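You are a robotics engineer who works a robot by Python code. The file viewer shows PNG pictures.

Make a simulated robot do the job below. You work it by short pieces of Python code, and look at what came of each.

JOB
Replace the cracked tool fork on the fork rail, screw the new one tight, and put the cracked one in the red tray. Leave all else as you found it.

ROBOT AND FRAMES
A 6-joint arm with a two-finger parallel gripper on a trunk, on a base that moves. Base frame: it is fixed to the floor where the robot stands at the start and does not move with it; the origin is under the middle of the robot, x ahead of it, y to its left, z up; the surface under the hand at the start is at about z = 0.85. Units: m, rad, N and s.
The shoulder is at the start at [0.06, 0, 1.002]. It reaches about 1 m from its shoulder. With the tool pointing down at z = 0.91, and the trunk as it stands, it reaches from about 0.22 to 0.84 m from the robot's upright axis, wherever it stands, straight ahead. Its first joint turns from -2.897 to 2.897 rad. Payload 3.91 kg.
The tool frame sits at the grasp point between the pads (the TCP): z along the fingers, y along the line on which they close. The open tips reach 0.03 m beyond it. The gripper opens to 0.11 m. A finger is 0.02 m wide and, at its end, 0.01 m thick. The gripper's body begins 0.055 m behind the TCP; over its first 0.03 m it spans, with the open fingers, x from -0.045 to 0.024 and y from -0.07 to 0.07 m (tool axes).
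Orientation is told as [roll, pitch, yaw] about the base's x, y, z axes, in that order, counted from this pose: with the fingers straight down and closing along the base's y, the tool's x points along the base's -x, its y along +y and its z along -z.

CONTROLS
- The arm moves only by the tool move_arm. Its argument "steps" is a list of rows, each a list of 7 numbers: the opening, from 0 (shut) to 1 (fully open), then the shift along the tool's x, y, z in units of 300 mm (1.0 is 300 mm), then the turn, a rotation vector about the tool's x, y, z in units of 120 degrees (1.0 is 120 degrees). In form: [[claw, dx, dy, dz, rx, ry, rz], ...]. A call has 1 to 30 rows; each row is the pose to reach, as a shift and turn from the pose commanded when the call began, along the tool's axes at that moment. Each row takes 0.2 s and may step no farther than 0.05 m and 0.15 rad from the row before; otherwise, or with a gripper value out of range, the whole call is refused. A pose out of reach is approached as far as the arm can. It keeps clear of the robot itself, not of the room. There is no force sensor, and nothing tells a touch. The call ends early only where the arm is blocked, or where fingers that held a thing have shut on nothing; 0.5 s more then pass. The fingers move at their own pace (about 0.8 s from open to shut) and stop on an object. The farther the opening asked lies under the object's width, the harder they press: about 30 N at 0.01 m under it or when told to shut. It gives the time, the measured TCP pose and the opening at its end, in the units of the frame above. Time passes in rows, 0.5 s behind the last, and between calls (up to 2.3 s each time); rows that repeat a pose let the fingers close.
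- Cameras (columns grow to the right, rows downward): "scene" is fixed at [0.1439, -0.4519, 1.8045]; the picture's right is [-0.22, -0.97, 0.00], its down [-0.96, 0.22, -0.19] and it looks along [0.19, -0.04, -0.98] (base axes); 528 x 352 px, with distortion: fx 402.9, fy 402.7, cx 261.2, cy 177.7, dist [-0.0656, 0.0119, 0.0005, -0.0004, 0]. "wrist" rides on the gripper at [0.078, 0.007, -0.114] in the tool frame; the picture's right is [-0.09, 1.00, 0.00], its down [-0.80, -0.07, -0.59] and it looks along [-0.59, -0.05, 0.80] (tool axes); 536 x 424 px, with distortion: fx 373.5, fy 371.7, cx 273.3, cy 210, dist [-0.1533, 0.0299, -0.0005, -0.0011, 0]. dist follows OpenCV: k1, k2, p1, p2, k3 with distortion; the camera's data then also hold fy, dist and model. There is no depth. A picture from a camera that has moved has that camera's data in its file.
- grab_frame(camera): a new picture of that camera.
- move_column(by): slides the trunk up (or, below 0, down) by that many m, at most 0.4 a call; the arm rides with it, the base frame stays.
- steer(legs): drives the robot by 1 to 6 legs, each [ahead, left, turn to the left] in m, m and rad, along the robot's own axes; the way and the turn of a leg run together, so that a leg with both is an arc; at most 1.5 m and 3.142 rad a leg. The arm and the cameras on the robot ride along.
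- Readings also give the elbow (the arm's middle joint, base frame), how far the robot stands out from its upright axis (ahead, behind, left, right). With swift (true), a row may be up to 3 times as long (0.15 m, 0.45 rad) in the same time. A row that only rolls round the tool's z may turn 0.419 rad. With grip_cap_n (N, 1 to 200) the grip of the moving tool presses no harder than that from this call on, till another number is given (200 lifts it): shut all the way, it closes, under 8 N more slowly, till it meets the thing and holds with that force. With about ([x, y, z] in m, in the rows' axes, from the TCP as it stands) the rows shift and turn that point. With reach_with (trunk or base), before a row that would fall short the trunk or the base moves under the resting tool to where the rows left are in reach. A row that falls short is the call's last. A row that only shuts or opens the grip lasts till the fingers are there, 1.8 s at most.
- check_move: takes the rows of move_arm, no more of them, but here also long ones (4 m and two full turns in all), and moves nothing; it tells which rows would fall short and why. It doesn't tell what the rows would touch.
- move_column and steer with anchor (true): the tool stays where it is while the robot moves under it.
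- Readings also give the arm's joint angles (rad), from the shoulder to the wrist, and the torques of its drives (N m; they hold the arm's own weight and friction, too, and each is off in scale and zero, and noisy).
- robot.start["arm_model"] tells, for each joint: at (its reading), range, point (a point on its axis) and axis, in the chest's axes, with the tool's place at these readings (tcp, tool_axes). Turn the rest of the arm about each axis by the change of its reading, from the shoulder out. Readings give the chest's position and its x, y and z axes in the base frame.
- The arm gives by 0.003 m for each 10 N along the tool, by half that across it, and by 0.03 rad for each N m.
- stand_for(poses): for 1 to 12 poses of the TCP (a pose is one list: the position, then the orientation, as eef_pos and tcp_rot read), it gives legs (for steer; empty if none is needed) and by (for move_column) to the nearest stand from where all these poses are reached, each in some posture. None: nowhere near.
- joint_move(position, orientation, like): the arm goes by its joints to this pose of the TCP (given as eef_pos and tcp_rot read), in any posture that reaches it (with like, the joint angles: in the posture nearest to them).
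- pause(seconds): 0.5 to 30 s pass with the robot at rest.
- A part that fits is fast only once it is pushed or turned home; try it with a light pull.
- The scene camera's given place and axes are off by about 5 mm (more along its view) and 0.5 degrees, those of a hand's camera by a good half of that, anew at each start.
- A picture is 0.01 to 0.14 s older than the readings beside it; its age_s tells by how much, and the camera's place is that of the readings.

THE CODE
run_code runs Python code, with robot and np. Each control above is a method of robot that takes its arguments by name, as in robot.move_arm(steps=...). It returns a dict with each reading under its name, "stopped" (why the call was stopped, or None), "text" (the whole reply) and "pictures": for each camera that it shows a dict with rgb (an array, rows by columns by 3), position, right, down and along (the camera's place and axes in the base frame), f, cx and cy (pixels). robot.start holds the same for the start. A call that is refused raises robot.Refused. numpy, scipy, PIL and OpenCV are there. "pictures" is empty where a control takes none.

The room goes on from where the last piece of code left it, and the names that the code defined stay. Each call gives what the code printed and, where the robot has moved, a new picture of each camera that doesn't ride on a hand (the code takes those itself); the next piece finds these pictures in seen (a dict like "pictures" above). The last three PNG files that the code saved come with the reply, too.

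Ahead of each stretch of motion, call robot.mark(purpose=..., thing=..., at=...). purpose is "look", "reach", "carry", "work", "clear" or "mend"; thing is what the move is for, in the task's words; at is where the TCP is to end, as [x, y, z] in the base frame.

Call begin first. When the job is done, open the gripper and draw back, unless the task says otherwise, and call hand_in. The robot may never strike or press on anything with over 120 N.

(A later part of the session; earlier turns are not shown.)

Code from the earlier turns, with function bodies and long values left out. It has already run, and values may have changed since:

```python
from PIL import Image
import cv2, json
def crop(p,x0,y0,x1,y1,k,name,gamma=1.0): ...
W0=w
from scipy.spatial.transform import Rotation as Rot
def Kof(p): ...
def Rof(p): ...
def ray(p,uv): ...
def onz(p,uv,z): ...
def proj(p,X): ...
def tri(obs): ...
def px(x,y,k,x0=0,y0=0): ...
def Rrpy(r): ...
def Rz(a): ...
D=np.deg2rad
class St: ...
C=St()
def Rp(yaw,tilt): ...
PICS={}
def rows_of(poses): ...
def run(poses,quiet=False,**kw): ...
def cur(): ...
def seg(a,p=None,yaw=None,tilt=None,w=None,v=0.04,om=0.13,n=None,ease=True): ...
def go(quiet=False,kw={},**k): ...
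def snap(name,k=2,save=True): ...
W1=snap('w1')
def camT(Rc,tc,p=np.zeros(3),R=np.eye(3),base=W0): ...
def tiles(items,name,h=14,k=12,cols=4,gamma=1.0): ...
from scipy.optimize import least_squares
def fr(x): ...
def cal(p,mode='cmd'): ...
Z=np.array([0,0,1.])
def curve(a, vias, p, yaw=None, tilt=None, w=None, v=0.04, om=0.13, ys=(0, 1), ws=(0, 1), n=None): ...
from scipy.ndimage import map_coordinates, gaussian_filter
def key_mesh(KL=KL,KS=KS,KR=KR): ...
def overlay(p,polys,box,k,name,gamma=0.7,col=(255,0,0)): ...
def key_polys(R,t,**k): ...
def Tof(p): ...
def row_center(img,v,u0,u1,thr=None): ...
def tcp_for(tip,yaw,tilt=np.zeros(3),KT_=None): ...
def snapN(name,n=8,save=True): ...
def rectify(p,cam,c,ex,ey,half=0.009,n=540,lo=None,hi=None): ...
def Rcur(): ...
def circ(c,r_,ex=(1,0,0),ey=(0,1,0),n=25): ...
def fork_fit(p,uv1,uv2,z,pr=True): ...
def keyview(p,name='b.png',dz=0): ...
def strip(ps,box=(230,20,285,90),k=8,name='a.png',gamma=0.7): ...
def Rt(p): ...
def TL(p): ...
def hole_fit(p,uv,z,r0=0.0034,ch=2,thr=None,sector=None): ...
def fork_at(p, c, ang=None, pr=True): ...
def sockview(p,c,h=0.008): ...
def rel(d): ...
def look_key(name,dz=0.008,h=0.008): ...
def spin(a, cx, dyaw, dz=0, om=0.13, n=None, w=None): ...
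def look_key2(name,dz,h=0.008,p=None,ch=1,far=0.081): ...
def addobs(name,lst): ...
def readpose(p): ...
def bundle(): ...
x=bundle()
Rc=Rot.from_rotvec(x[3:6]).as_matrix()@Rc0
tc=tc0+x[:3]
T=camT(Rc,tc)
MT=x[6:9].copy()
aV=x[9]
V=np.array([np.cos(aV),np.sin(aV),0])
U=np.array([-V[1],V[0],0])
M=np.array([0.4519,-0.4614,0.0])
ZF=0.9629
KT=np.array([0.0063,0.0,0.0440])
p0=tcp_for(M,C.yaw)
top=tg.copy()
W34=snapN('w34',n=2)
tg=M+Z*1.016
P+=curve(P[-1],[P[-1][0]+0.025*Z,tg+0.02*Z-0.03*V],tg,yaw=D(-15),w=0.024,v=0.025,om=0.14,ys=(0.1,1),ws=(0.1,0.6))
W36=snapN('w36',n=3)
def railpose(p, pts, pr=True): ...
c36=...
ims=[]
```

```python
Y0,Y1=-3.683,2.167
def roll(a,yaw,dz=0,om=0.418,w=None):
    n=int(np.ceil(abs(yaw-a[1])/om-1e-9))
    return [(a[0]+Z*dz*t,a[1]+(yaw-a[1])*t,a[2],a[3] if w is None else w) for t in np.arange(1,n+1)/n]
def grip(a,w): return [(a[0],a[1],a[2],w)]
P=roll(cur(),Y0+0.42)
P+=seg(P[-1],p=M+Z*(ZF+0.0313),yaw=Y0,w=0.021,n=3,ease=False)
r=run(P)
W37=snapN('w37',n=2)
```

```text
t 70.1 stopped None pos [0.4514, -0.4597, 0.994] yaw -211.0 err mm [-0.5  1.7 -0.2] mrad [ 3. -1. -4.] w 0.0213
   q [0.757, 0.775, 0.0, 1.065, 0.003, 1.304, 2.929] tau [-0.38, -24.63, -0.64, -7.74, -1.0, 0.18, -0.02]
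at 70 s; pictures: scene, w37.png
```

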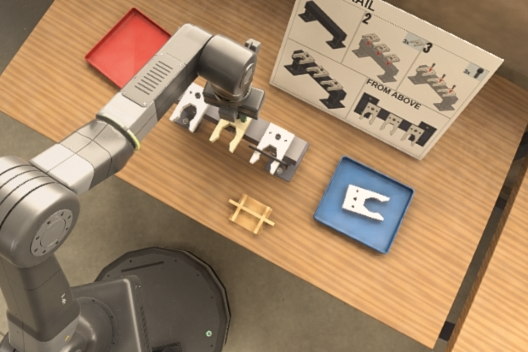

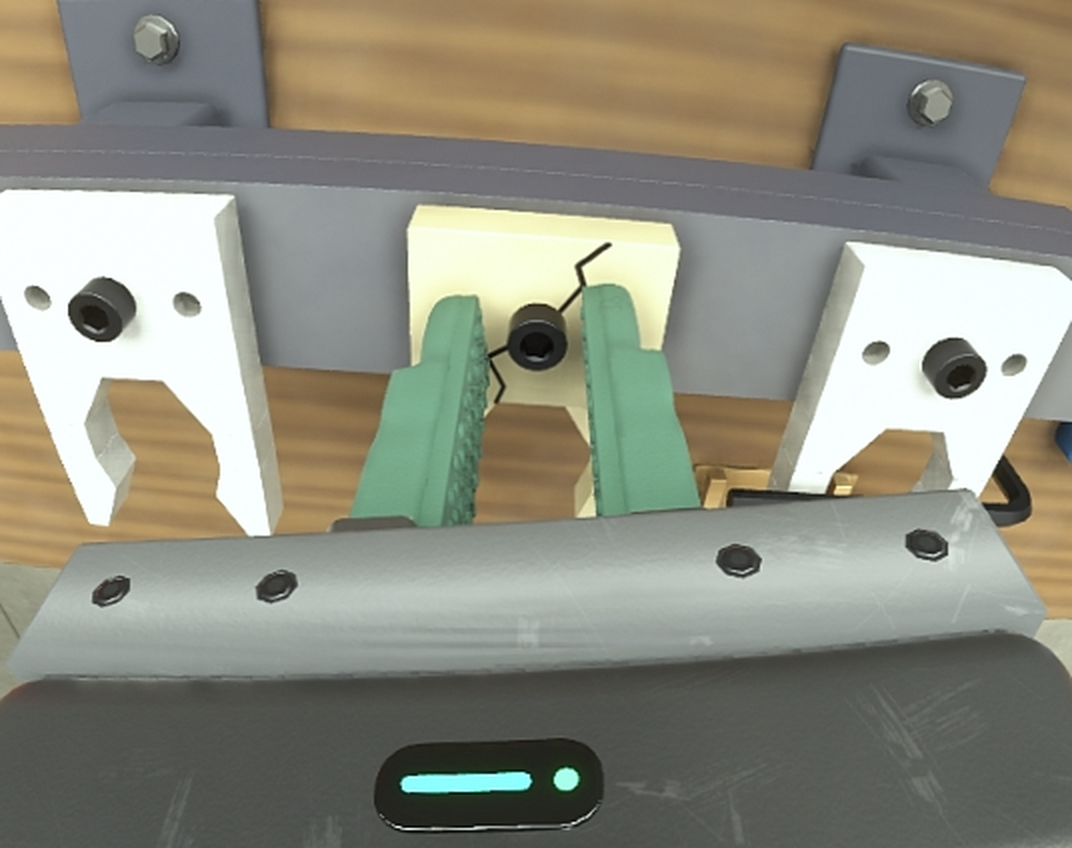

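```python
c37=railpose(W37,[((0,119,0),px(37,298,2)),((0,81,0),px(187,304,2)),((0,-81,0),px(876,352,2)),((0,-119,0),px(1014,364,2))])
print(onz(T,px(537.5,346,2),c37['tcp'][2]-0.0088))
robot.mark(purpose='work',thing='screw of the cracked fork',at=list(C.p+0.001*Z))
P=grip(cur(),0.0)
try:
    r=run(P+roll(P[-1],Y1,dz=0.0012))
except robot.Refused as e:
    print('refused',e); r=run(P+roll(P[-1],Y1))
W38=snapN('w38',n=2)
```

```text
tcp (v,u,z) [ 0.83  0.47 30.77] e [-0.6  0.3 -0.5 -1.1  1.1 -2.6] res px [ 0.1 -0.3 -0.1  0.2  0.1 -0.1 -0.1  0.2]
[0.0002 0.001  0.022 ]
t 74.0 stopped None pos [0.4508, -0.4602, 0.9956] yaw 124.2 err mm [-1.1  1.2  0.2] mrad [ 0.  1. -2.] w 0.012
   q [0.756, 0.773, 0.0, 1.065, -0.002, 1.304, -2.922] tau [-1.0, -23.77, -0.26, -8.37, -0.81, 0.34, 0.04]
at 74 s; pictures: scene, w38.png
```

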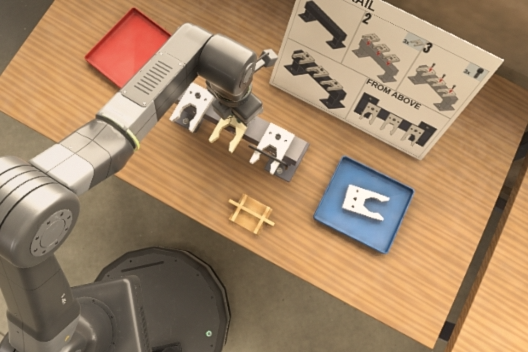

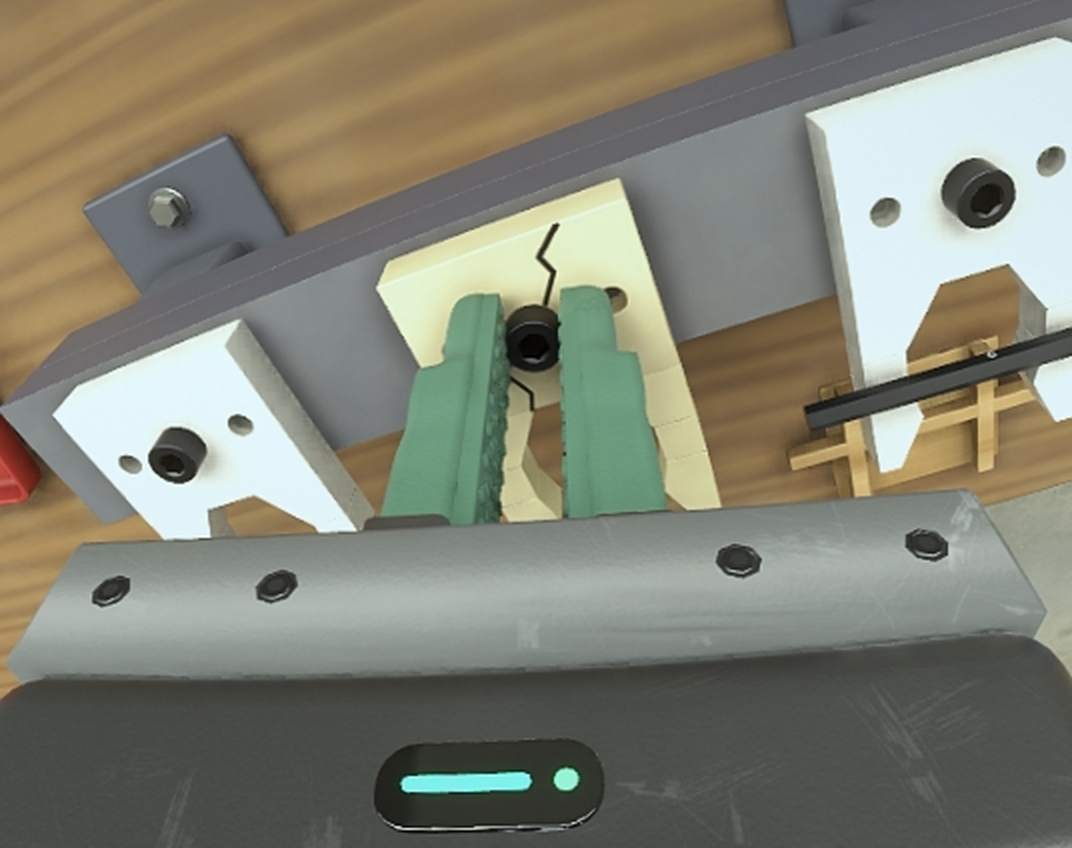

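```python
def hole_rail(p,cam,v_,u_=0,z=0,r0=0.0031):
    img=p.get('img',p['rgb'].astype(float))[:,:,1];c=np.array([v_,u_,z])*1e-3
    for it in range(4):
        pts=[]
        for a in np.linspace(0,2*np.pi,30,endpoint=False):
            rr=np.linspace(r0+0.002,r0-0.002,41);P_=c+rr[:,None]*np.array([np.cos(a),np.sin(a),0]);q=proj(cam,P_)
            if q.min()<0 or q[:,0].max()>535: continue
            g=map_coordinates(img,[q[:,1],q[:,0]],order=1);th=g[:4].mean()-30
            if g[0]<180: continue
            i=np.argmax(g<th)
            if i>0: pts.append(P_[i-1]+(P_[i]-P_[i-1])*(g[i-1]-th)/(g[i-1]-g[i]))
        if len(pts)<12: return None
        pts=np.array(pts)
        o=least_squares(lambda x:(np.linalg.norm(pts[:,:2]-x[:2],axis=1)-x[2])*1e4,[c[0],c[1],r0],loss='cauchy',x_scale=1e-3)
        c=np.array([o.x[0],o.x[1],c[2]])
    if abs(o.x[2]-0.0033)>0.0006 or np.median(np.abs(o.fun))>1.5 or len(pts)<22: return None
    return proj(cam,c)[0]
def autorail(p,vs=(119,81,-81,-119),pr=True):
    c0=railpose(p,[],pr=False);pts=[]
    for v_ in vs:
        uv=hole_rail(p,c0,v_)
        if uv is not None: pts.append(((0,v_,0),uv))
    return railpose(p,pts,pr=pr)
def track(p,ref,uv,h=9):
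    x,y=int(round(uv[0])),int(round(uv[1]))
    t_=cv2.resize(ref['img'][y-h:y+h+1,x-h:x+h+1,1].astype(np.float32),None,fx=5,fy=5,interpolation=cv2.INTER_CUBIC);m=h+10
    s_=cv2.resize(p['img'][y-m:y+m+1,x-m:x+m+1,1].astype(np.float32),None,fx=5,fy=5,interpolation=cv2.INTER_CUBIC)
    _,sc,_,loc=cv2.minMaxLoc(cv2.matchTemplate(s_,t_,cv2.TM_CCOEFF_NORMED));return np.array(uv)+np.array(loc)/5-10,sc
def head_h(p,cam,h0=0.012):
    # far edge of the head's top against the bright fork
    d=-cam['position'].copy();d[2]=0;d/=np.linalg.norm(d)
    hs=np.linspace(h0+0.012,h0-0.012,241);q=proj(cam,0.0062*d+hs[:,None]*Z)
    g=map_coordinates(p['img'][:,:,0],[q[:,1],q[:,0]],order=1)
    dark=np.convolve(g<110,np.ones(40),'valid')>=40;i=np.argmax(dark);return hs[i]
for p in (W36,W37,W38):
    c_=autorail(p);print('head',round(head_h(p,c_)*1e3,2))
HH=[]
def stroke_out(name,dz=0.0012,back=0.0):
    P=grip(cur(),0.021);P+=roll(P[-1],Y0,dz=back);P+=grip(P[-1],0.0);P+=roll(P[-1],Y1,dz=dz)
    r=run(P);p=snapN(name,n=2,save=False);c_=autorail(p);h=head_h(p,c_,c_['tcp'][2]-0.022);HH.append(h)
    print('head %.2f   cmd above fork %.2f'%(h*1e3,(C.p[2]-ZF)*1e3));return p
W39=stroke_out('w39')
strip([W37,W38,W39],box=(240,135,295,205),k=8,gamma=0.55)
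```

```text
tcp (v,u,z) [ 0.41  0.14 52.93] e [-1.4 -0.2 -0.2  0.3  0.2 -1.4] res px [ 0.  -0.  -0.   0.1 -0.  -0.1  0.  -0. ]
head 4.6
tcp (v,u,z) [ 0.71  0.43 30.79] e [-0.6  0.2 -0.5 -0.5  0.6 -2.1] res px [-0.  -0.1  0.1 -0.   0.  -0.  -0.1  0.1]
head 9.5
tcp (v,u,z) [ 0.28 -0.09 32.08] e [ 0.   0.5 -0.6 -2.1  1.9 -8.9] res px [-0.2 -0.3  0.  -0.2  0.3  0.  -0.2  0.4]
head 24.0
t 81.8 stopped None pos [0.4518, -0.4604, 0.9974] yaw 124.2 err mm [-0.1  1.   0.8] mrad [1. 3. 4.] w 0.0119
   q [0.756, 0.773, 0.0, 1.061, -0.003, 1.307, -2.925] tau [-1.36, -23.56, 0.26, -8.45, -0.71, 0.37, -0.05]
tcp (v,u,z) [ 0.11 -0.32 33.05] e [ 0.4 -0.7 -0.8 -1.1  0.8 -3.6] res px [-0.1 -0.1  0.  -0.1  0.1 -0.  -0.1  0.2]
head 23.05   cmd above fork 33.70
at 82 s; pictures: scene, a.png
```

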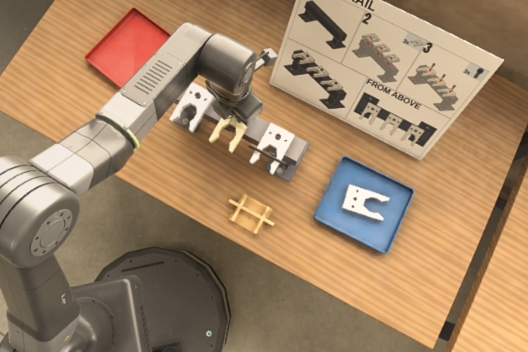

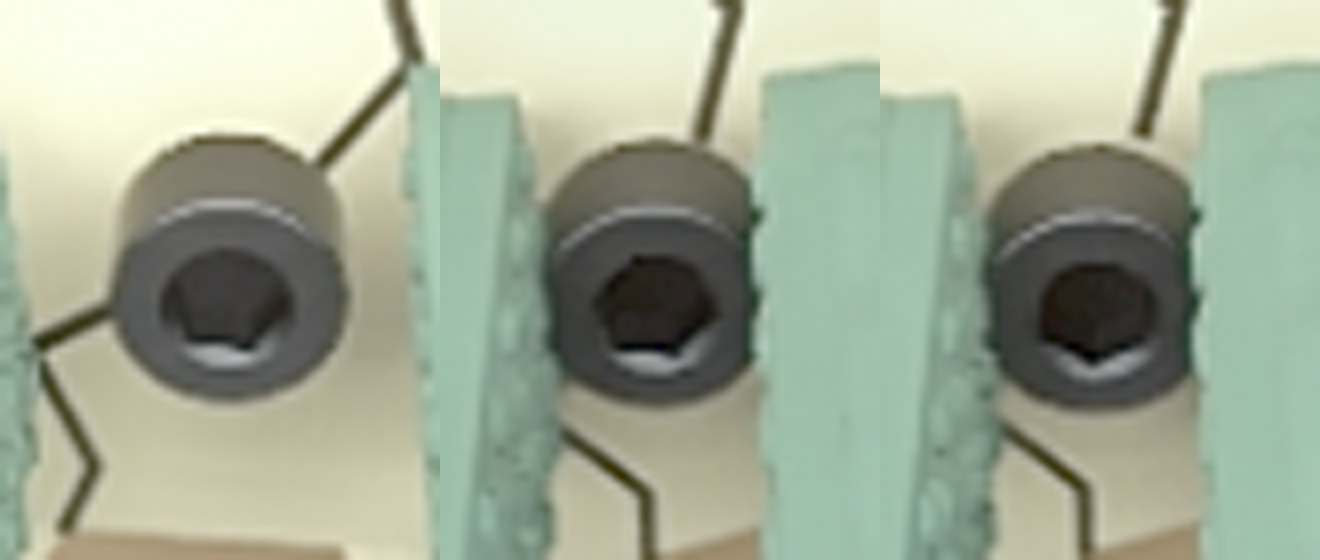

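```python
def head_h(p,cam,h0):
    # edge of the head's top on the far side, along the tool's -x
    d=-cam['Rt'][:,0].copy();d[2]=0;d/=np.linalg.norm(d)
    hs=np.linspace(h0+0.005,h0-0.009,281);q=proj(cam,0.0063*d+hs[:,None]*Z)
    g=map_coordinates(p['img'][:,:,0],[q[:,1],q[:,0]],order=1);th=(np.median(g[:30])+g.min())/2
    dark=np.convolve(g<th,np.ones(80),'valid')>=80;return hs[np.argmax(dark)]
HH=[]
for p in (W37,W38,W39):
    c_=autorail(p,pr=False);HH.append(head_h(p,c_,c_['tcp'][2]-0.022))
print(np.round(np.array(HH)*1e3,2))
ps=[]
NS=2
for i in range(3):
    ps.append(stroke_out('w4%d'%i,dz=0.0032,back=-0.0016 if i==0 else -0.002));NS+=1
    if C.last['stopped'] or not 0.0005<HH[-1]-HH[-2]<0.002: break
strip(ps,box=(240,130,295,205),k=8,gamma=0.55)
```

```text
[ 3.74  5.18 16.05]
t 89.1 stopped None pos [0.4517, -0.4602, 0.9976] yaw 124.2 err mm [-0.2  1.2 -0.6] mrad [-1.  7.  0.] w 0.0121
   q [0.756, 0.771, 0.0, 1.063, -0.005, 1.307, -2.918] tau [-1.49, -27.49, 0.18, -10.47, -1.05, 0.34, -0.01]
tcp (v,u,z) [ 0.29 -0.1  33.21] e [ 0.4 -0.6 -0.9 -1.1  0.7 -4.4] res px [-0.1 -0.1  0.  -0.1  0.2 -0.  -0.1  0.2]
head 7.06   cmd above fork 35.30
at 89 s; pictures: scene, a.png
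```

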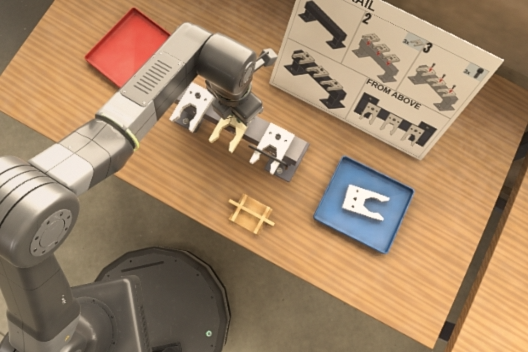

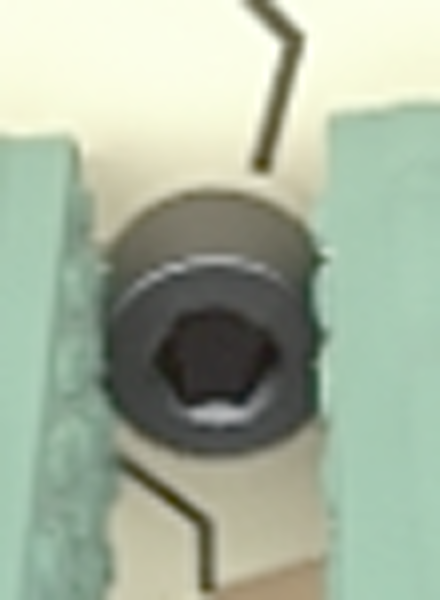

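```python
def head_h(p,cam,h0):
    d=-cam['Rt'][:,0].copy();d[2]=0;d/=np.linalg.norm(d)
    hs=np.linspace(h0+0.005,h0-0.006,221);q=proj(cam,0.0063*d+hs[:,None]*Z)
    g=map_coordinates(p['img'][:,:,0],[q[:,1],q[:,0]],order=1);th=(np.median(g[:30])+np.percentile(g,15))/2
    dark=np.convolve(g<th,np.ones(45),'valid')>=45;return hs[np.argmax(dark)]
HH=[]
for p in (W37,W38,W39,PICS['w40']):
    c_=autorail(p,pr=False);HH.append(head_h(p,c_,c_['tcp'][2]-0.022))
print(np.round(np.array(HH)*1e3,2))
ps=[]
for i in range(3):
    NS+=1;ps.append(stroke_out('out%d'%NS,dz=0.0032,back=-0.002))
    if C.last['stopped'] or C.last['joint torques'][1]>-25.6: break
strip(ps,box=(240,130,295,205),k=8,gamma=0.55)
```

```text
[ 9.14 10.33 11.4  12.51]
t 96.9 stopped None pos [0.4508, -0.4596, 0.9976] yaw 124.2 err mm [-1.1  1.8 -1.8] mrad [-1.  4.  0.] w 0.0116
   q [0.756, 0.768, 0.0, 1.065, -0.002, 1.307, -2.922] tau [-0.97, -27.59, 0.21, -11.22, -1.22, 0.15, -0.1]
tcp (v,u,z) [ 0.24  0.71 34.1 ] e [ 0.5 -0.4 -0.2 -0.  -0.1 -0.5] res px [-0.  -0.1  0.   0.   0.  -0.1 -0.   0. ]
head 13.70   cmd above fork 36.50
t 104.5 stopped None pos [0.4518, -0.4608, 1.0015] yaw 124.2 err mm [-0.1  0.6  0.9] mrad [ 2.  2. -2.] w 0.0123
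   q [0.757, 0.771, 0.0, 1.052, 0.0, 1.323, -2.922] tau [-0.74, -24.09, -0.07, -8.03, -0.96, 0.29, 0.03]
tcp (v,u,z) [ 0.79  0.06 37.41] e [ 0.6  0.1 -0.5 -1.2  0.9 -4.7] res px [-0.1 -0.2  0.  -0.1  0.1  0.1 -0.1  0.2]
head 17.21   cmd above fork 37.70
at 105 s; pictures: scene, a.png
```

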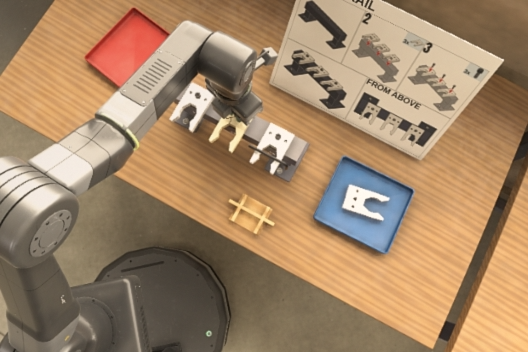

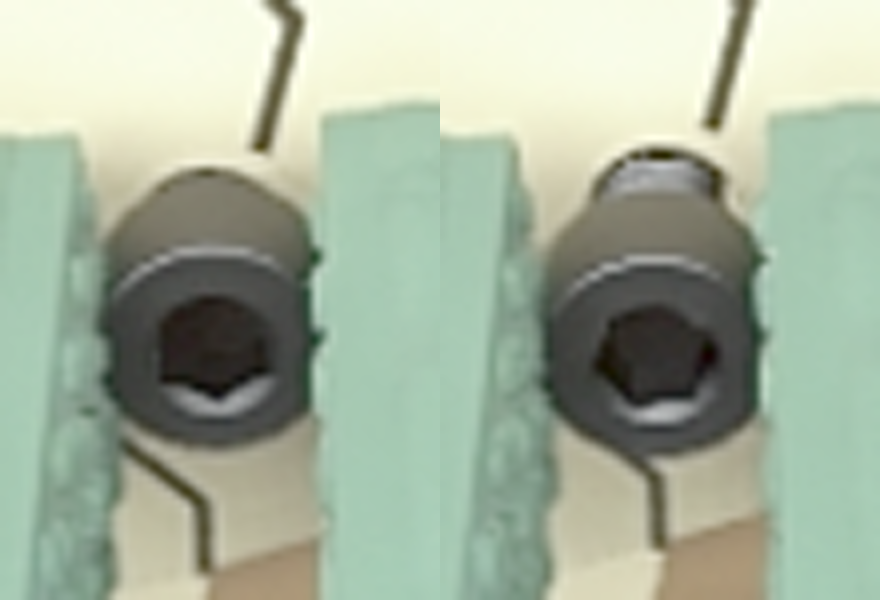

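```python
a,b=cal(W0,'read'),cal(W1,'read')
NF,res=tri([(a,px(666,527,8,20,40)),(b,px(92,448,2))]);print(NF,res)
h=[onz(a,px(*uv,8,20,40),0.8655) for uv in [(692,413),(666,527),(639,634)]];print(h,np.linalg.norm(h[0]-h[2]))
NF=h[1]+[0.0006,-0.0013,0]
robot.mark(purpose='carry',thing='screw',at=list(NF+0.037*Z))
P=seg(cur(),p=C.p+0.024*Z,n=3)
tg=NF+0.075*Z
P+=curve(P[-1],[P[-1][0]+0.05*Z,M-0.17*V+1.09*Z,NF+0.19*Z],tg,yaw=D(59),v=0.04,ys=(0.05,0.85))
for p in P: 
    t_=p[0]-M;print(np.round([t_@U,t_@V,t_[2]-0.0535],4))
print(robot.check_move(steps=rows_of(P))['text'])
r=run(P)
W41=snapN('w41',n=3)
```

```text
[ 0.2292 -0.6898  0.8667] [array([ 0.3, -0.5]), array([0.1, 0.5])]
[array([ 0.2136, -0.6813,  0.8655]), array([ 0.2301, -0.6909,  0.8655]), array([ 0.2462, -0.7009,  0.8655])] 0.038085790768051214
[0.     0.     0.9531]
[0.     0.     0.9651]
[0.     0.     0.9711]
[ 0.0001 -0.0086  0.9882]
[ 0.0006 -0.0405  1.0041]
[ 0.0015 -0.0756  1.0112]
[ 0.0028 -0.1114  1.0135]
[ 0.0044 -0.1472  1.0123]
[ 0.0063 -0.1828  1.0076]
[ 0.0084 -0.2176  0.999 ]
[ 0.0107 -0.2508  0.9858]
[ 0.0131 -0.2809  0.9666]
[ 0.0153 -0.3049  0.9395]
[ 0.0166 -0.3181  0.9027]
[ 0.0167 -0.3192  0.887 ]
every row is in reach
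t 108.1 stopped None pos [0.2285, -0.6904, 0.941] yaw 59.0 err mm [-2.2  1.8  0.5] mrad [ 3. -1.  1.] w 0.0123
   q [1.239, 1.084, 0.0, 0.627, 0.002, 1.433, -2.269] tau [-1.3, -29.99, -0.13, -8.65, -0.95, 0.34, 0.07]
at 108 s; pictures: scene, w41.png
```

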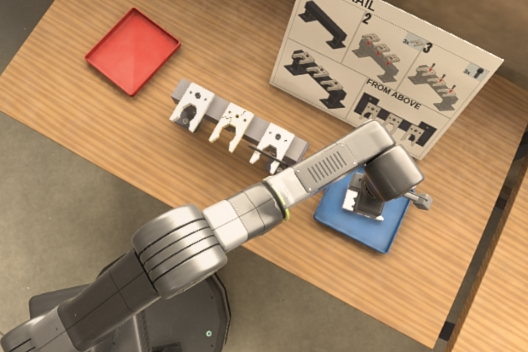

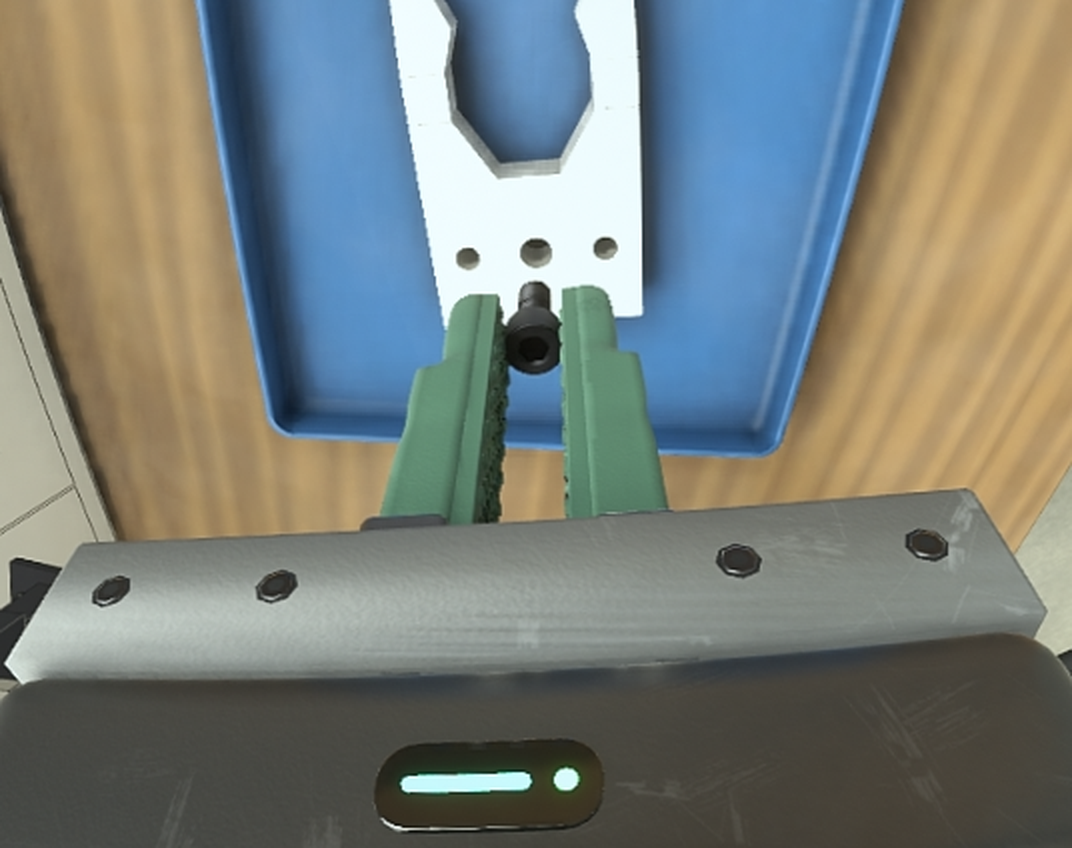

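```python
c=fork_at(W41,onz(T,px(536,253,2),0.075),ang=90)
print(hole_fit(W41,px(536,253,2),c[2],r0=0.0045))
hx=onz(T,px(533.5,349,2),0.0205);print(hx)
pol=[circ([hx[0],hx[1],0.0205],0.0062),circ([hx[0],hx[1],0.0285],0.0064),circ([hx[0],hx[1],0.0465],0.0039),circ([hx[0],hx[1],0.0485],0.0039)]
overlay(Tof(W41),pol,(240,115,295,195),12,'a.png',gamma=0.55)
crop(W41,240,115,295,195,12,'b.png',gamma=0.55)
```

```text
fork at z given [-1.09 -0.17 75.  ] by scale [-0.47 -0.1  73.58] r [3.63 3.58] ang 90.17
(array([-0.0004, -0.0001,  0.0736]), np.float64(0.00466866870081426))
[0.0004 0.0001 0.0205]
at 108 s; pictures: a.png, b.png
```

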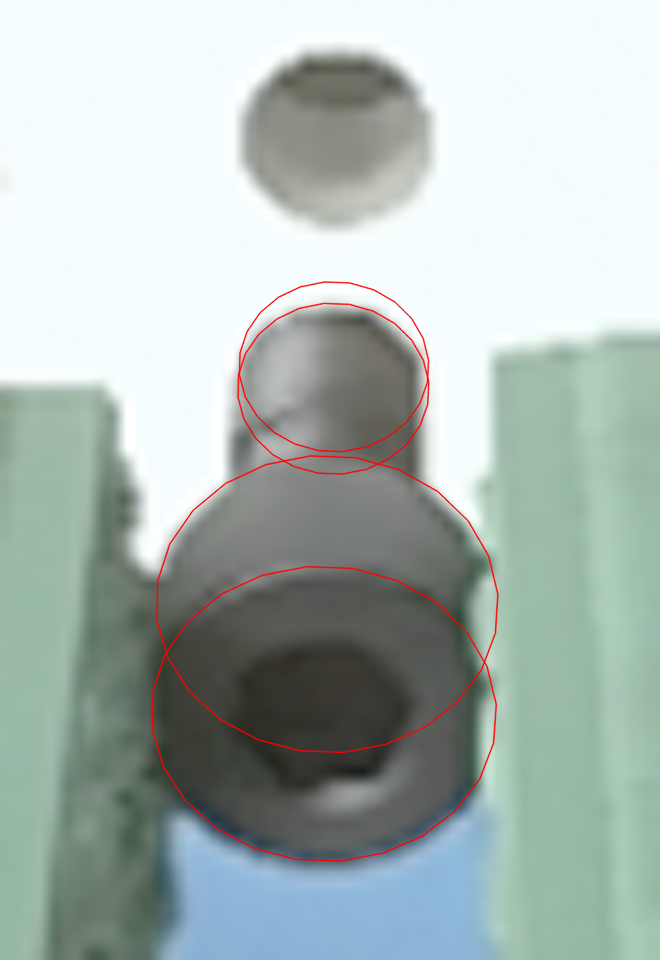

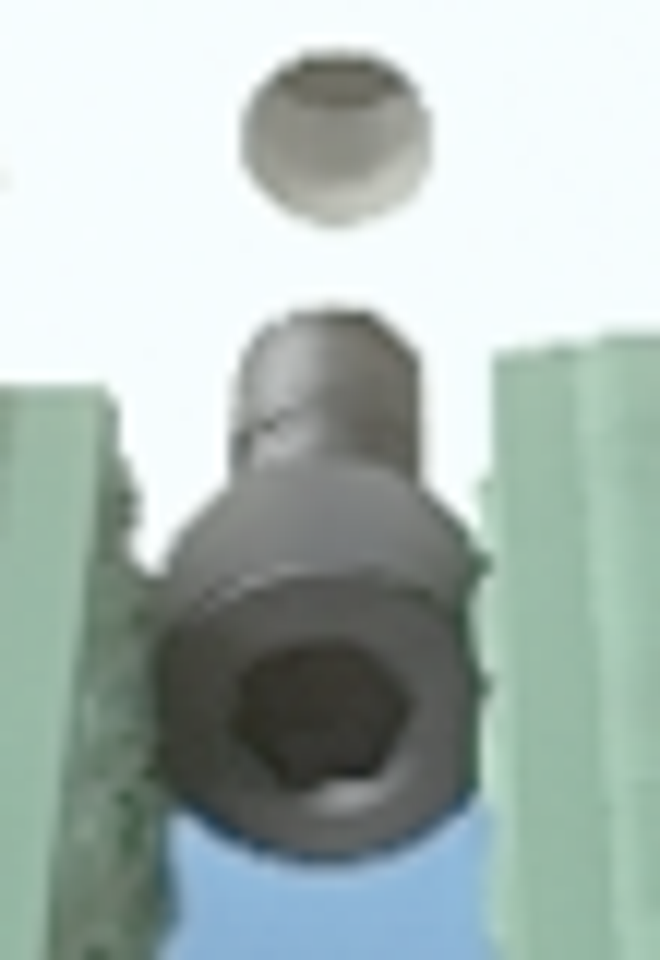

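```python
r=go(p=rel([-0.8,0.05,25.0]),n=4)
W42=snapN('w42',n=3,save=False)
c=fork_at(W42,[0,0,0.049],ang=90)
pol=[circ([0.0002,-0.00015,0.0465],0.0039),circ([0.0002,-0.00015,0.049],0.0045)]
overlay(Tof(W42),pol,(210,115,325,195),10,'a.png',gamma=0.7)
```

```text
t 109.2 stopped None pos [0.2299, -0.691, 0.9163] yaw 59.0 err mm [-1.2  0.5  0.8] mrad [ 3. -1.  1.] w 0.0123
   q [1.237, 1.105, 0.0, 0.658, 0.002, 1.381, -2.267] tau [-0.23, -30.55, 0.1, -8.74, -1.04, 0.14, -0.02]
fork at z given [ 0.49  0.34 49.  ] by scale [ 0.36  0.32 49.28] r [3.64 3.75] ang 89.88
at 109 s; pictures: scene, a.png
```

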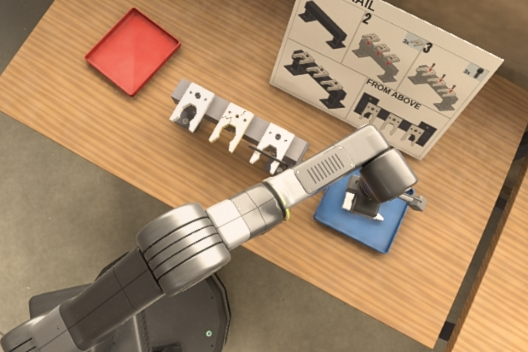

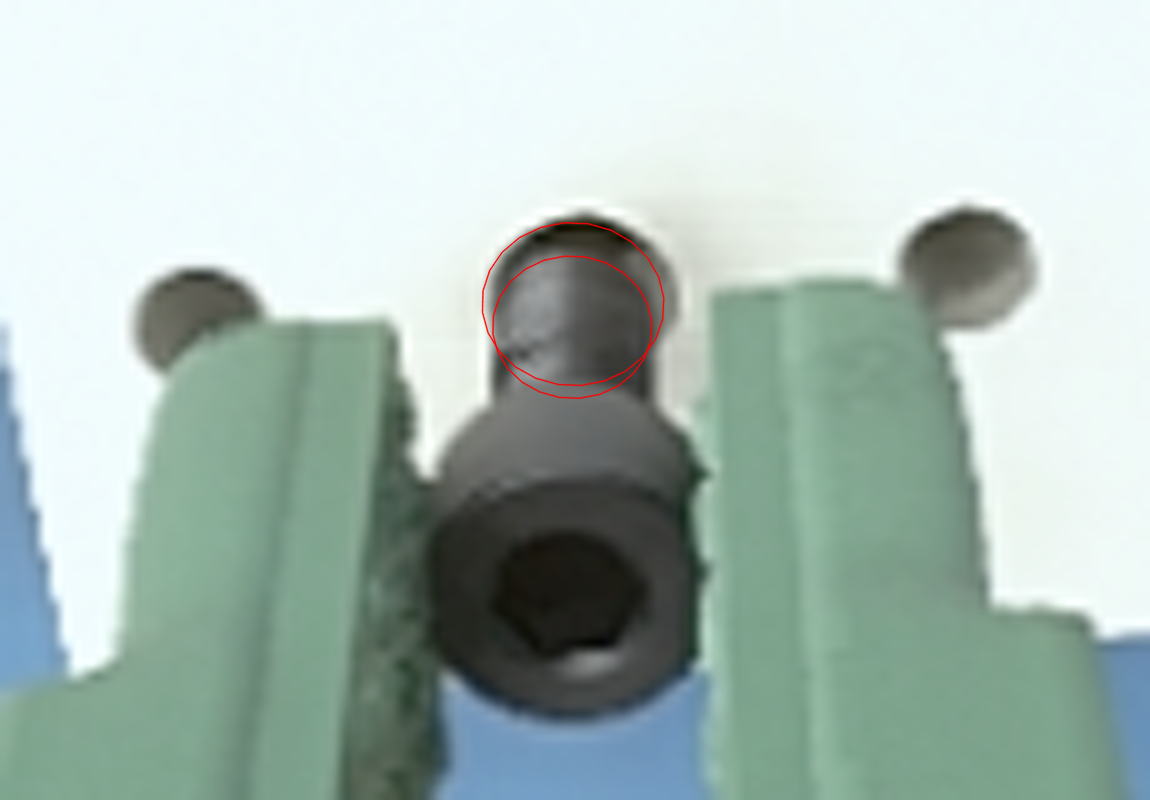

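```python
P=[(rel([0.15,0.4,1.2]),C.yaw,C.tilt,0.0)]
P+=seg(P[-1],p=rel([0.15,0.4,6.5]),n=2)
r=run(P)
if r['joint torques'][1]<-28.8:
    r=go(p=rel([0,0,7.8]),n=2)
W43=snapN('w43',n=2)
```

```text
t 110.1 stopped None pos [0.2298, -0.6907, 0.9092] yaw 59.0 err mm [-0.9  0.7  0.2] mrad [ 3. -1.  1.] w 0.0123
   q [1.237, 1.11, 0.0, 0.665, 0.002, 1.368, -2.267] tau [-0.95, -30.33, 0.84, -8.52, -0.99, 0.13, -0.04]
t 110.6 stopped None pos [0.2284, -0.6897, 0.9037] yaw 59.0 err mm [-2.3  1.7  2.5] mrad [ 3. -2.  1.] w 0.0123
   q [1.237, 1.115, 0.0, 0.67, 0.002, 1.354, -2.267] tau [0.47, -26.89, 0.39, -6.2, -0.74, 0.32, -0.06]
at 111 s; pictures: scene, w43.png
```

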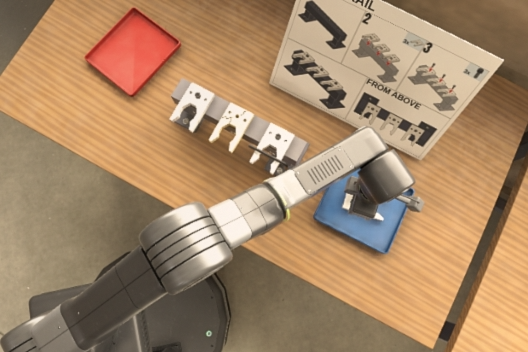

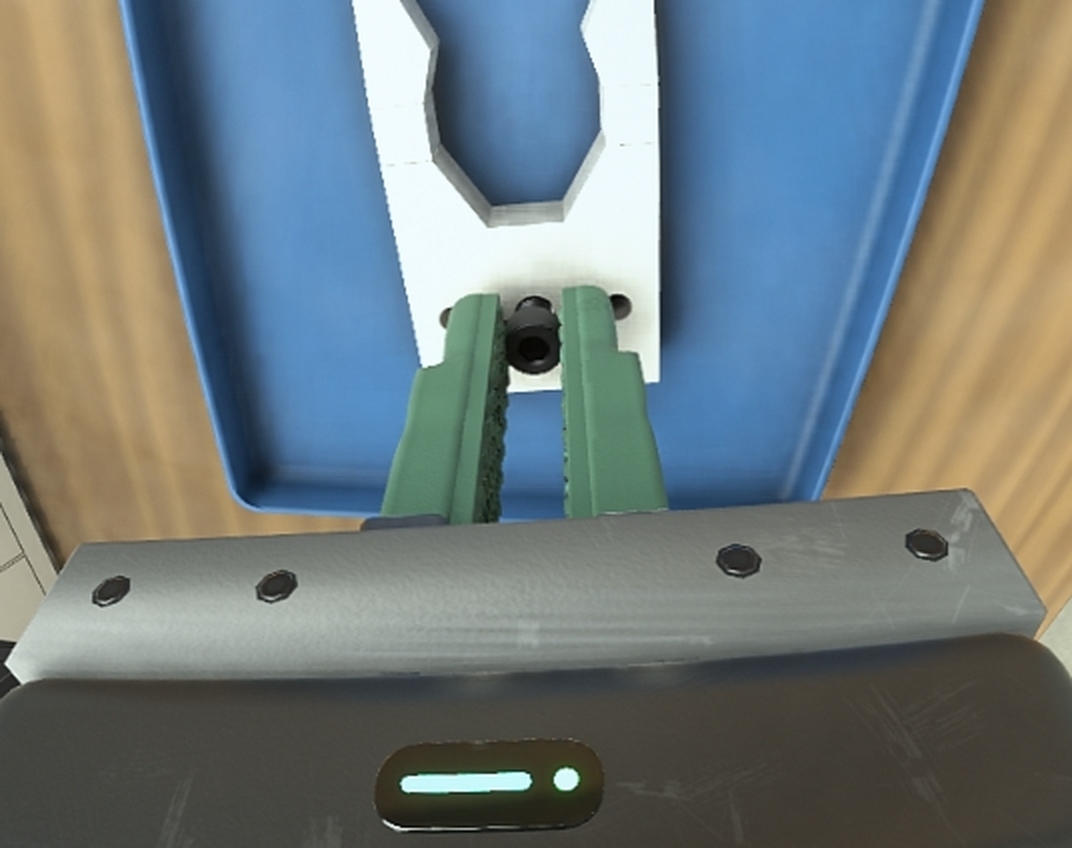

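```python
NFc=C.p.copy();NFc[2]=0.8666
robot.mark(purpose='clear',thing='screw',at=list(C.p+0.03*Z))
P=[(C.p+0.001*Z,C.yaw,C.tilt,0.0)];P+=grip(P[-1],0.024)
P+=seg(P[-1],p=C.p+0.03*Z,n=2)
r=run(P)
YG=aV-np.pi/2
tg=M+0.006*U+Z*1.008
robot.mark(purpose='reach',thing='cracked tool fork',at=list(M+0.006*U+Z*0.983))
P=curve(cur(),[C.p+0.13*Z,M-0.2*V+1.08*Z,tg+0.07*Z],tg,yaw=YG,w=0.072,v=0.042,om=0.14,ys=(0.0,0.95),ws=(0.1,0.7))
for p in P: 
    t_=p[0]-M;print(np.round([t_@U,t_@V,t_[2]-0.03],4))
r=run(P)
W44=snapN('w44',n=3)
c44=autorail(W44,vs=(119,81,19,-19,-81,-119))
```

```text
t 112.4 stopped None pos [0.2294, -0.6906, 0.9314] yaw 59.0 err mm [-1.3  0.8  0.2] mrad [ 3. -2.  1.] w 0.024
   q [1.237, 1.091, 0.0, 0.641, 0.002, 1.41, -2.267] tau [-0.43, -29.76, -0.32, -9.03, -0.91, 0.15, 0.09]
[ 0.0172 -0.3181  0.9159]
[ 0.0165 -0.3124  0.9447]
[ 0.0151 -0.2997  0.9711]
[ 0.0133 -0.2799  0.9926]
[ 0.0114 -0.2553  1.0086]
[ 0.0097 -0.2282  1.0197]
[ 0.0083 -0.1997  1.0271]
[ 0.0071 -0.1707  1.0314]
[ 0.0063 -0.1413  1.0333]
[ 0.0057 -0.1119  1.0327]
[ 0.0054 -0.0826  1.0297]
[ 0.0053 -0.0539  1.0237]
[ 0.0055 -0.0265  1.0131]
[ 0.0059 -0.0039  0.993 ]
[ 0.006 -0.     0.978]
t 115.9 stopped None pos [0.4462, -0.4553, 1.0082] yaw -40.8 err mm [-1.2  2.2  0.2] mrad [-4. -2. -4.] w 0.0729
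   q [0.756, 0.745, 0.0, 1.077, -0.002, 1.314, -0.04] tau [-0.9, -23.19, -0.1, -8.65, -0.82, 0.19, 0.04]
tcp (v,u,z) [ 0.03  6.42 44.44] e [-0.2 -0.9 -0.3  1.6 -1.5  0.1] res px [ 0.1 -0.   0.2 -0.2 -0.3  0.3 -0.2  0.3  0.2 -0.2  0.1 -0.2]
at 116 s; pictures: scene, w44.png
```

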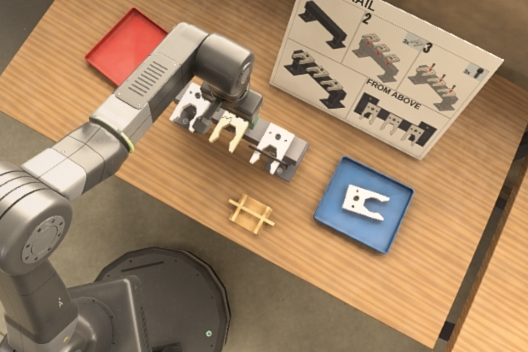

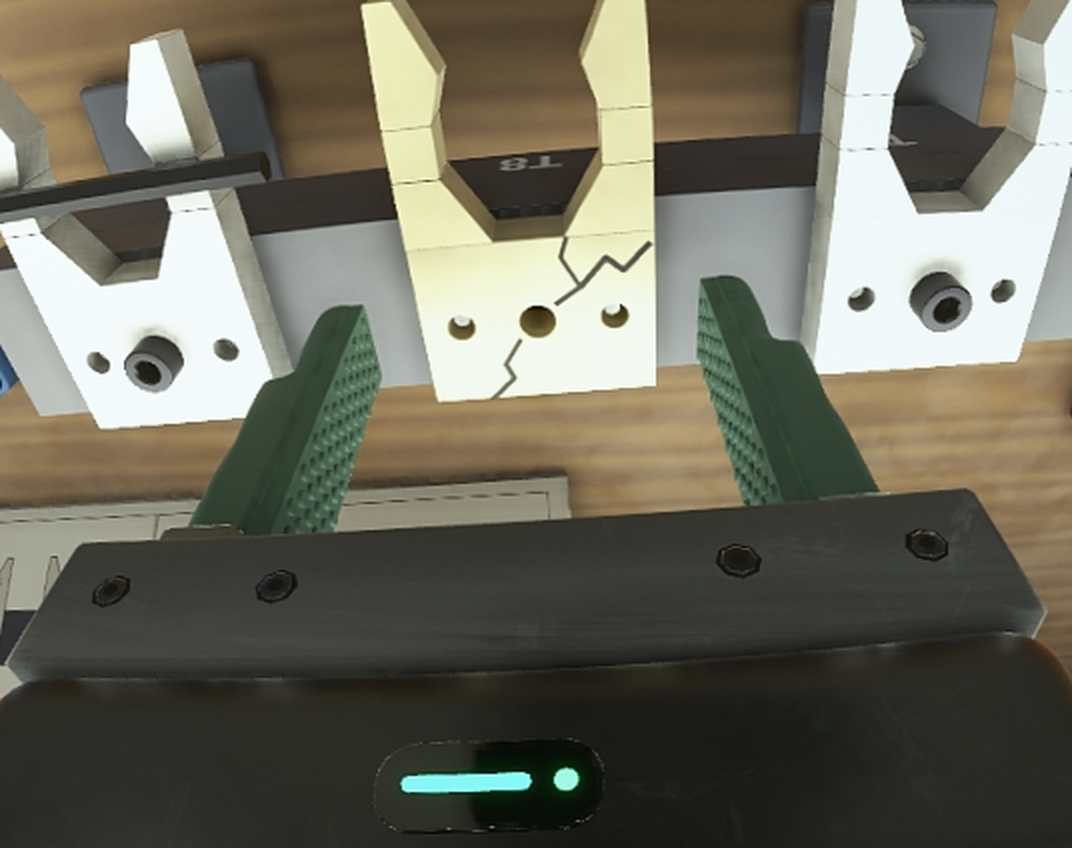

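```python
P=seg(cur(),p=M+0.006*U+Z*0.9835,n=4);P+=[P[-1]]+grip(P[-1],0.0)
r=run(P);FORKPOSE=cur()
W45=snapN('w45',n=3);c45=autorail(W45,vs=(119,81,19,-19,-81,-119))
fork_at(W45,[-0.0064,0,0.0205],ang=90)
robot.mark(purpose='carry',thing='cracked tool fork',at=[0.73,-0.26,0.886])
r=go(p=C.p+0.005*Z,n=2)
W46=snapN('w46',n=3,save=False);c46=autorail(W46)
```

```text
t 118.1 stopped None pos [0.447, -0.4561, 0.9836] yaw -40.8 err mm [-0.4  1.4  0.1] mrad [-1. -0. -4.] w 0.0572
   q [0.756, 0.77, 0.0, 1.105, -0.003, 1.265, -0.042] tau [-0.15, -23.78, -0.01, -8.06, -0.85, 0.3, 0.03]
tcp (v,u,z) [ 0.14  6.1  20.68] e [-0.  -0.1 -0.1  0.6 -0.5  0.3] res px [-0.1 -0.1  0.2 -0.2 -0.2  0.2 -0.   0.3  0.1 -0.1 -0.  -0.2]
fork at z given [-5.97 -0.03 20.5 ] by scale [-5.99 -0.03 20.53] r [3.65 3.58] ang 89.94
t 118.8 stopped None pos [0.4477, -0.4565, 0.9893] yaw -40.8 err mm [0.3 1.  0.8] mrad [-1. -0. -4.] w 0.0572
   q [0.757, 0.768, 0.0, 1.096, -0.002, 1.276, -0.042] tau [-0.96, -24.55, 0.41, -8.76, -0.95, 0.35, 0.04]
tcp (v,u,z) [ 0.2   5.82 24.66] e [-0.6  0.4 -1.2  0.1  0.1 -0.5] res px [-0.1  0.   0.  -0.1  0.  -0.  -0.  -0. ]
at 119 s; pictures: scene, w45.png
```

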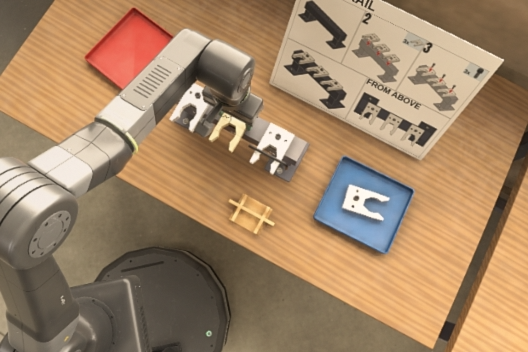

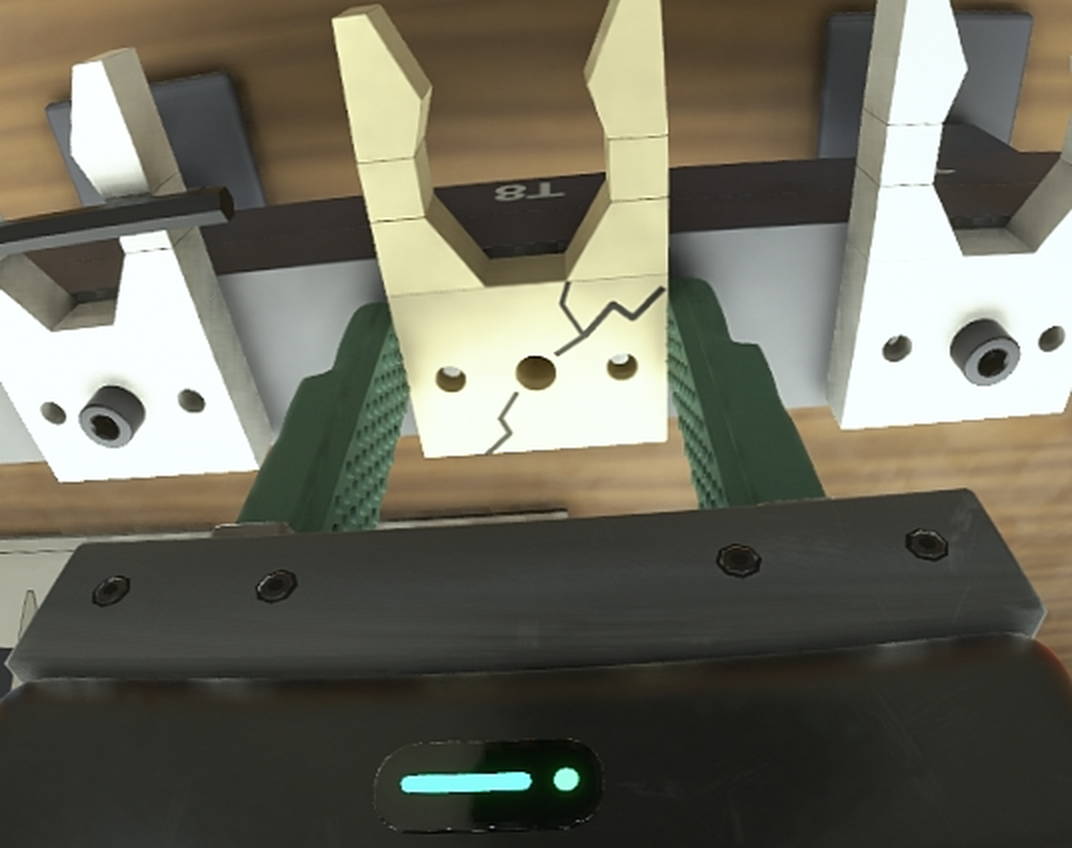

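```python
RT=np.array([0.727,-0.252,0.887])
P=seg(cur(),p=C.p+0.016*Z,n=2)
P+=curve(P[-1],[P[-1][0]+0.05*Z,M+0.17*V+1.07*Z,RT+0.17*Z],RT+0.02*Z,yaw=D(-52),v=0.04,ys=(0.1,0.85))
for p in P: 
    t_=p[0]-M;print(np.round([t_@U,t_@V,t_[2]-0.0325],4))
print(robot.check_move(steps=rows_of(P))['text'])
r=run(P)
W47=snapN('w47',n=2)
```

```text
[ 0.006 -0.     0.964]
[ 0.006 -0.     0.972]
[0.0056 0.0077 0.9882]
[0.0024 0.04   1.0053]
[-0.0024  0.0756  1.0135]
[-0.0086  0.1119  1.0172]
[-0.0158  0.1481  1.0174]
[-0.0239  0.1841  1.0145]
[-0.0329  0.2193  1.0079]
[-0.0424  0.2532  0.9969]
[-0.0522  0.2846  0.9801]
[-0.0612  0.3112  0.9562]
[-0.068   0.3295  0.925 ]
[-0.0713  0.3376  0.8893]
[-0.0715  0.3382  0.8745]
every row is in reach
t 122.3 stopped None pos [0.7263, -0.2511, 0.907] yaw -52.0 err mm [-0.7  0.9  0. ] mrad [ 1. -0. -3.] w 0.0572
   q [0.269, 1.115, 0.0, 0.66, 0.002, 1.365, 0.641] tau [-1.52, -29.26, 0.48, -9.44, -0.89, 0.31, 0.06]
at 122 s; pictures: scene, w47.png
```

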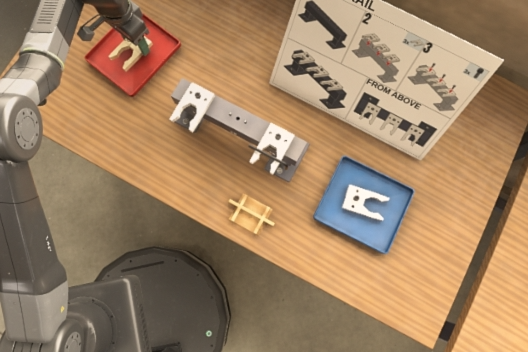

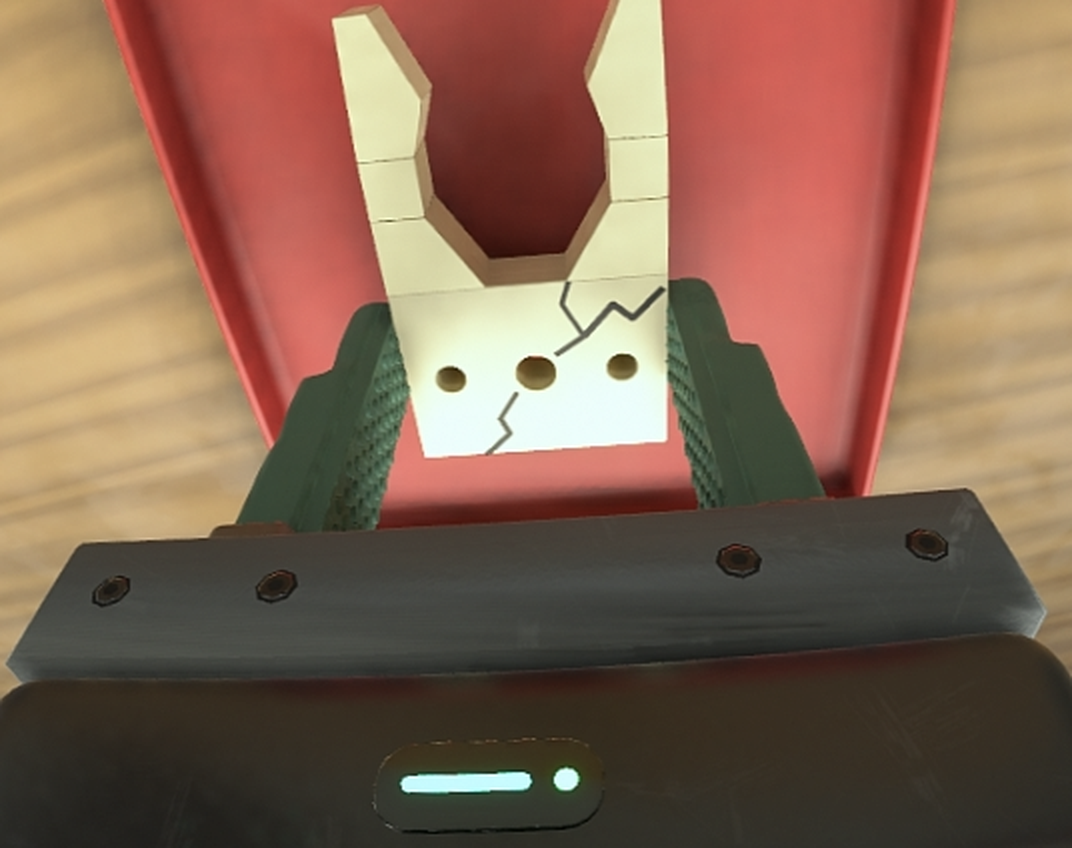

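```python
r=go(p=RT-0.0005*Z,n=3)
robot.mark(purpose='clear',thing='cracked tool fork',at=list(C.p+0.03*Z))
P=grip(cur(),0.074);P+=seg(P[-1],p=C.p+0.03*Z,n=2);r=run(P)
W48=snapN('w48',n=1)
UN=np.array([np.cos(D(-121)),np.sin(D(-121)),0])
robot.mark(purpose='reach',thing='new tool fork',at=list(NFc+0.006*UN+0.0205*Z))
P=curve(cur(),[C.p+0.10*Z-0.02*V,M+0.18*V+1.055*Z],M+0.01*U+1.05*Z,yaw=D(4),v=0.045,om=0.14)
for p in P: 
    t_=p[0]-M;print(np.round([t_@U,t_@V,t_[2]-0.03],4))
r=run(P)
W49=snapN('w49',n=3)
```

```text
t 123.2 stopped None pos [0.7256, -0.2513, 0.8875] yaw -52.0 err mm [-1.4  0.7  1. ] mrad [ 0.  0. -3.] w 0.0572
   q [0.267, 1.134, 0.0, 0.677, 0.0, 1.326, 0.642] tau [-0.64, -29.4, 0.22, -8.01, -0.82, 0.24, -0.09]
t 124.9 stopped None pos [0.727, -0.2503, 0.9165] yaw -52.0 err mm [ 0.   1.7 -0. ] mrad [ 0.  0. -3.] w 0.0741
   q [0.267, 1.107, 0.0, 0.649, 0.0, 1.384, 0.642] tau [-0.25, -30.59, 0.15, -8.79, -0.93, 0.31, -0.05]
[-0.0706  0.3326  0.9059]
[-0.0638  0.3121  0.9399]
[-0.0531  0.2829  0.9658]
[-0.0411  0.2491  0.9846]
[-0.0294  0.2128  0.998 ]
[-0.0186  0.1749  1.0076]
[-0.0091  0.136   1.0141]
[-0.0013  0.0965  1.0181]
[0.0048 0.0565 1.0201]
[0.0089 0.0162 1.0203]
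[0.01 0.   1.02]
t 127.4 stopped None pos [0.4432, -0.4537, 1.0505] yaw 4.0 err mm [-1.1  1.2  0.5] mrad [-1. -3. -1.] w 0.0741
   q [0.759, 0.705, 0.0, 1.019, 0.0, 1.415, -0.829] tau [-1.29, -22.45, 0.11, -8.5, -0.99, 0.27, 0.07]
at 127 s; pictures: scene, w48.png, w49.png
```

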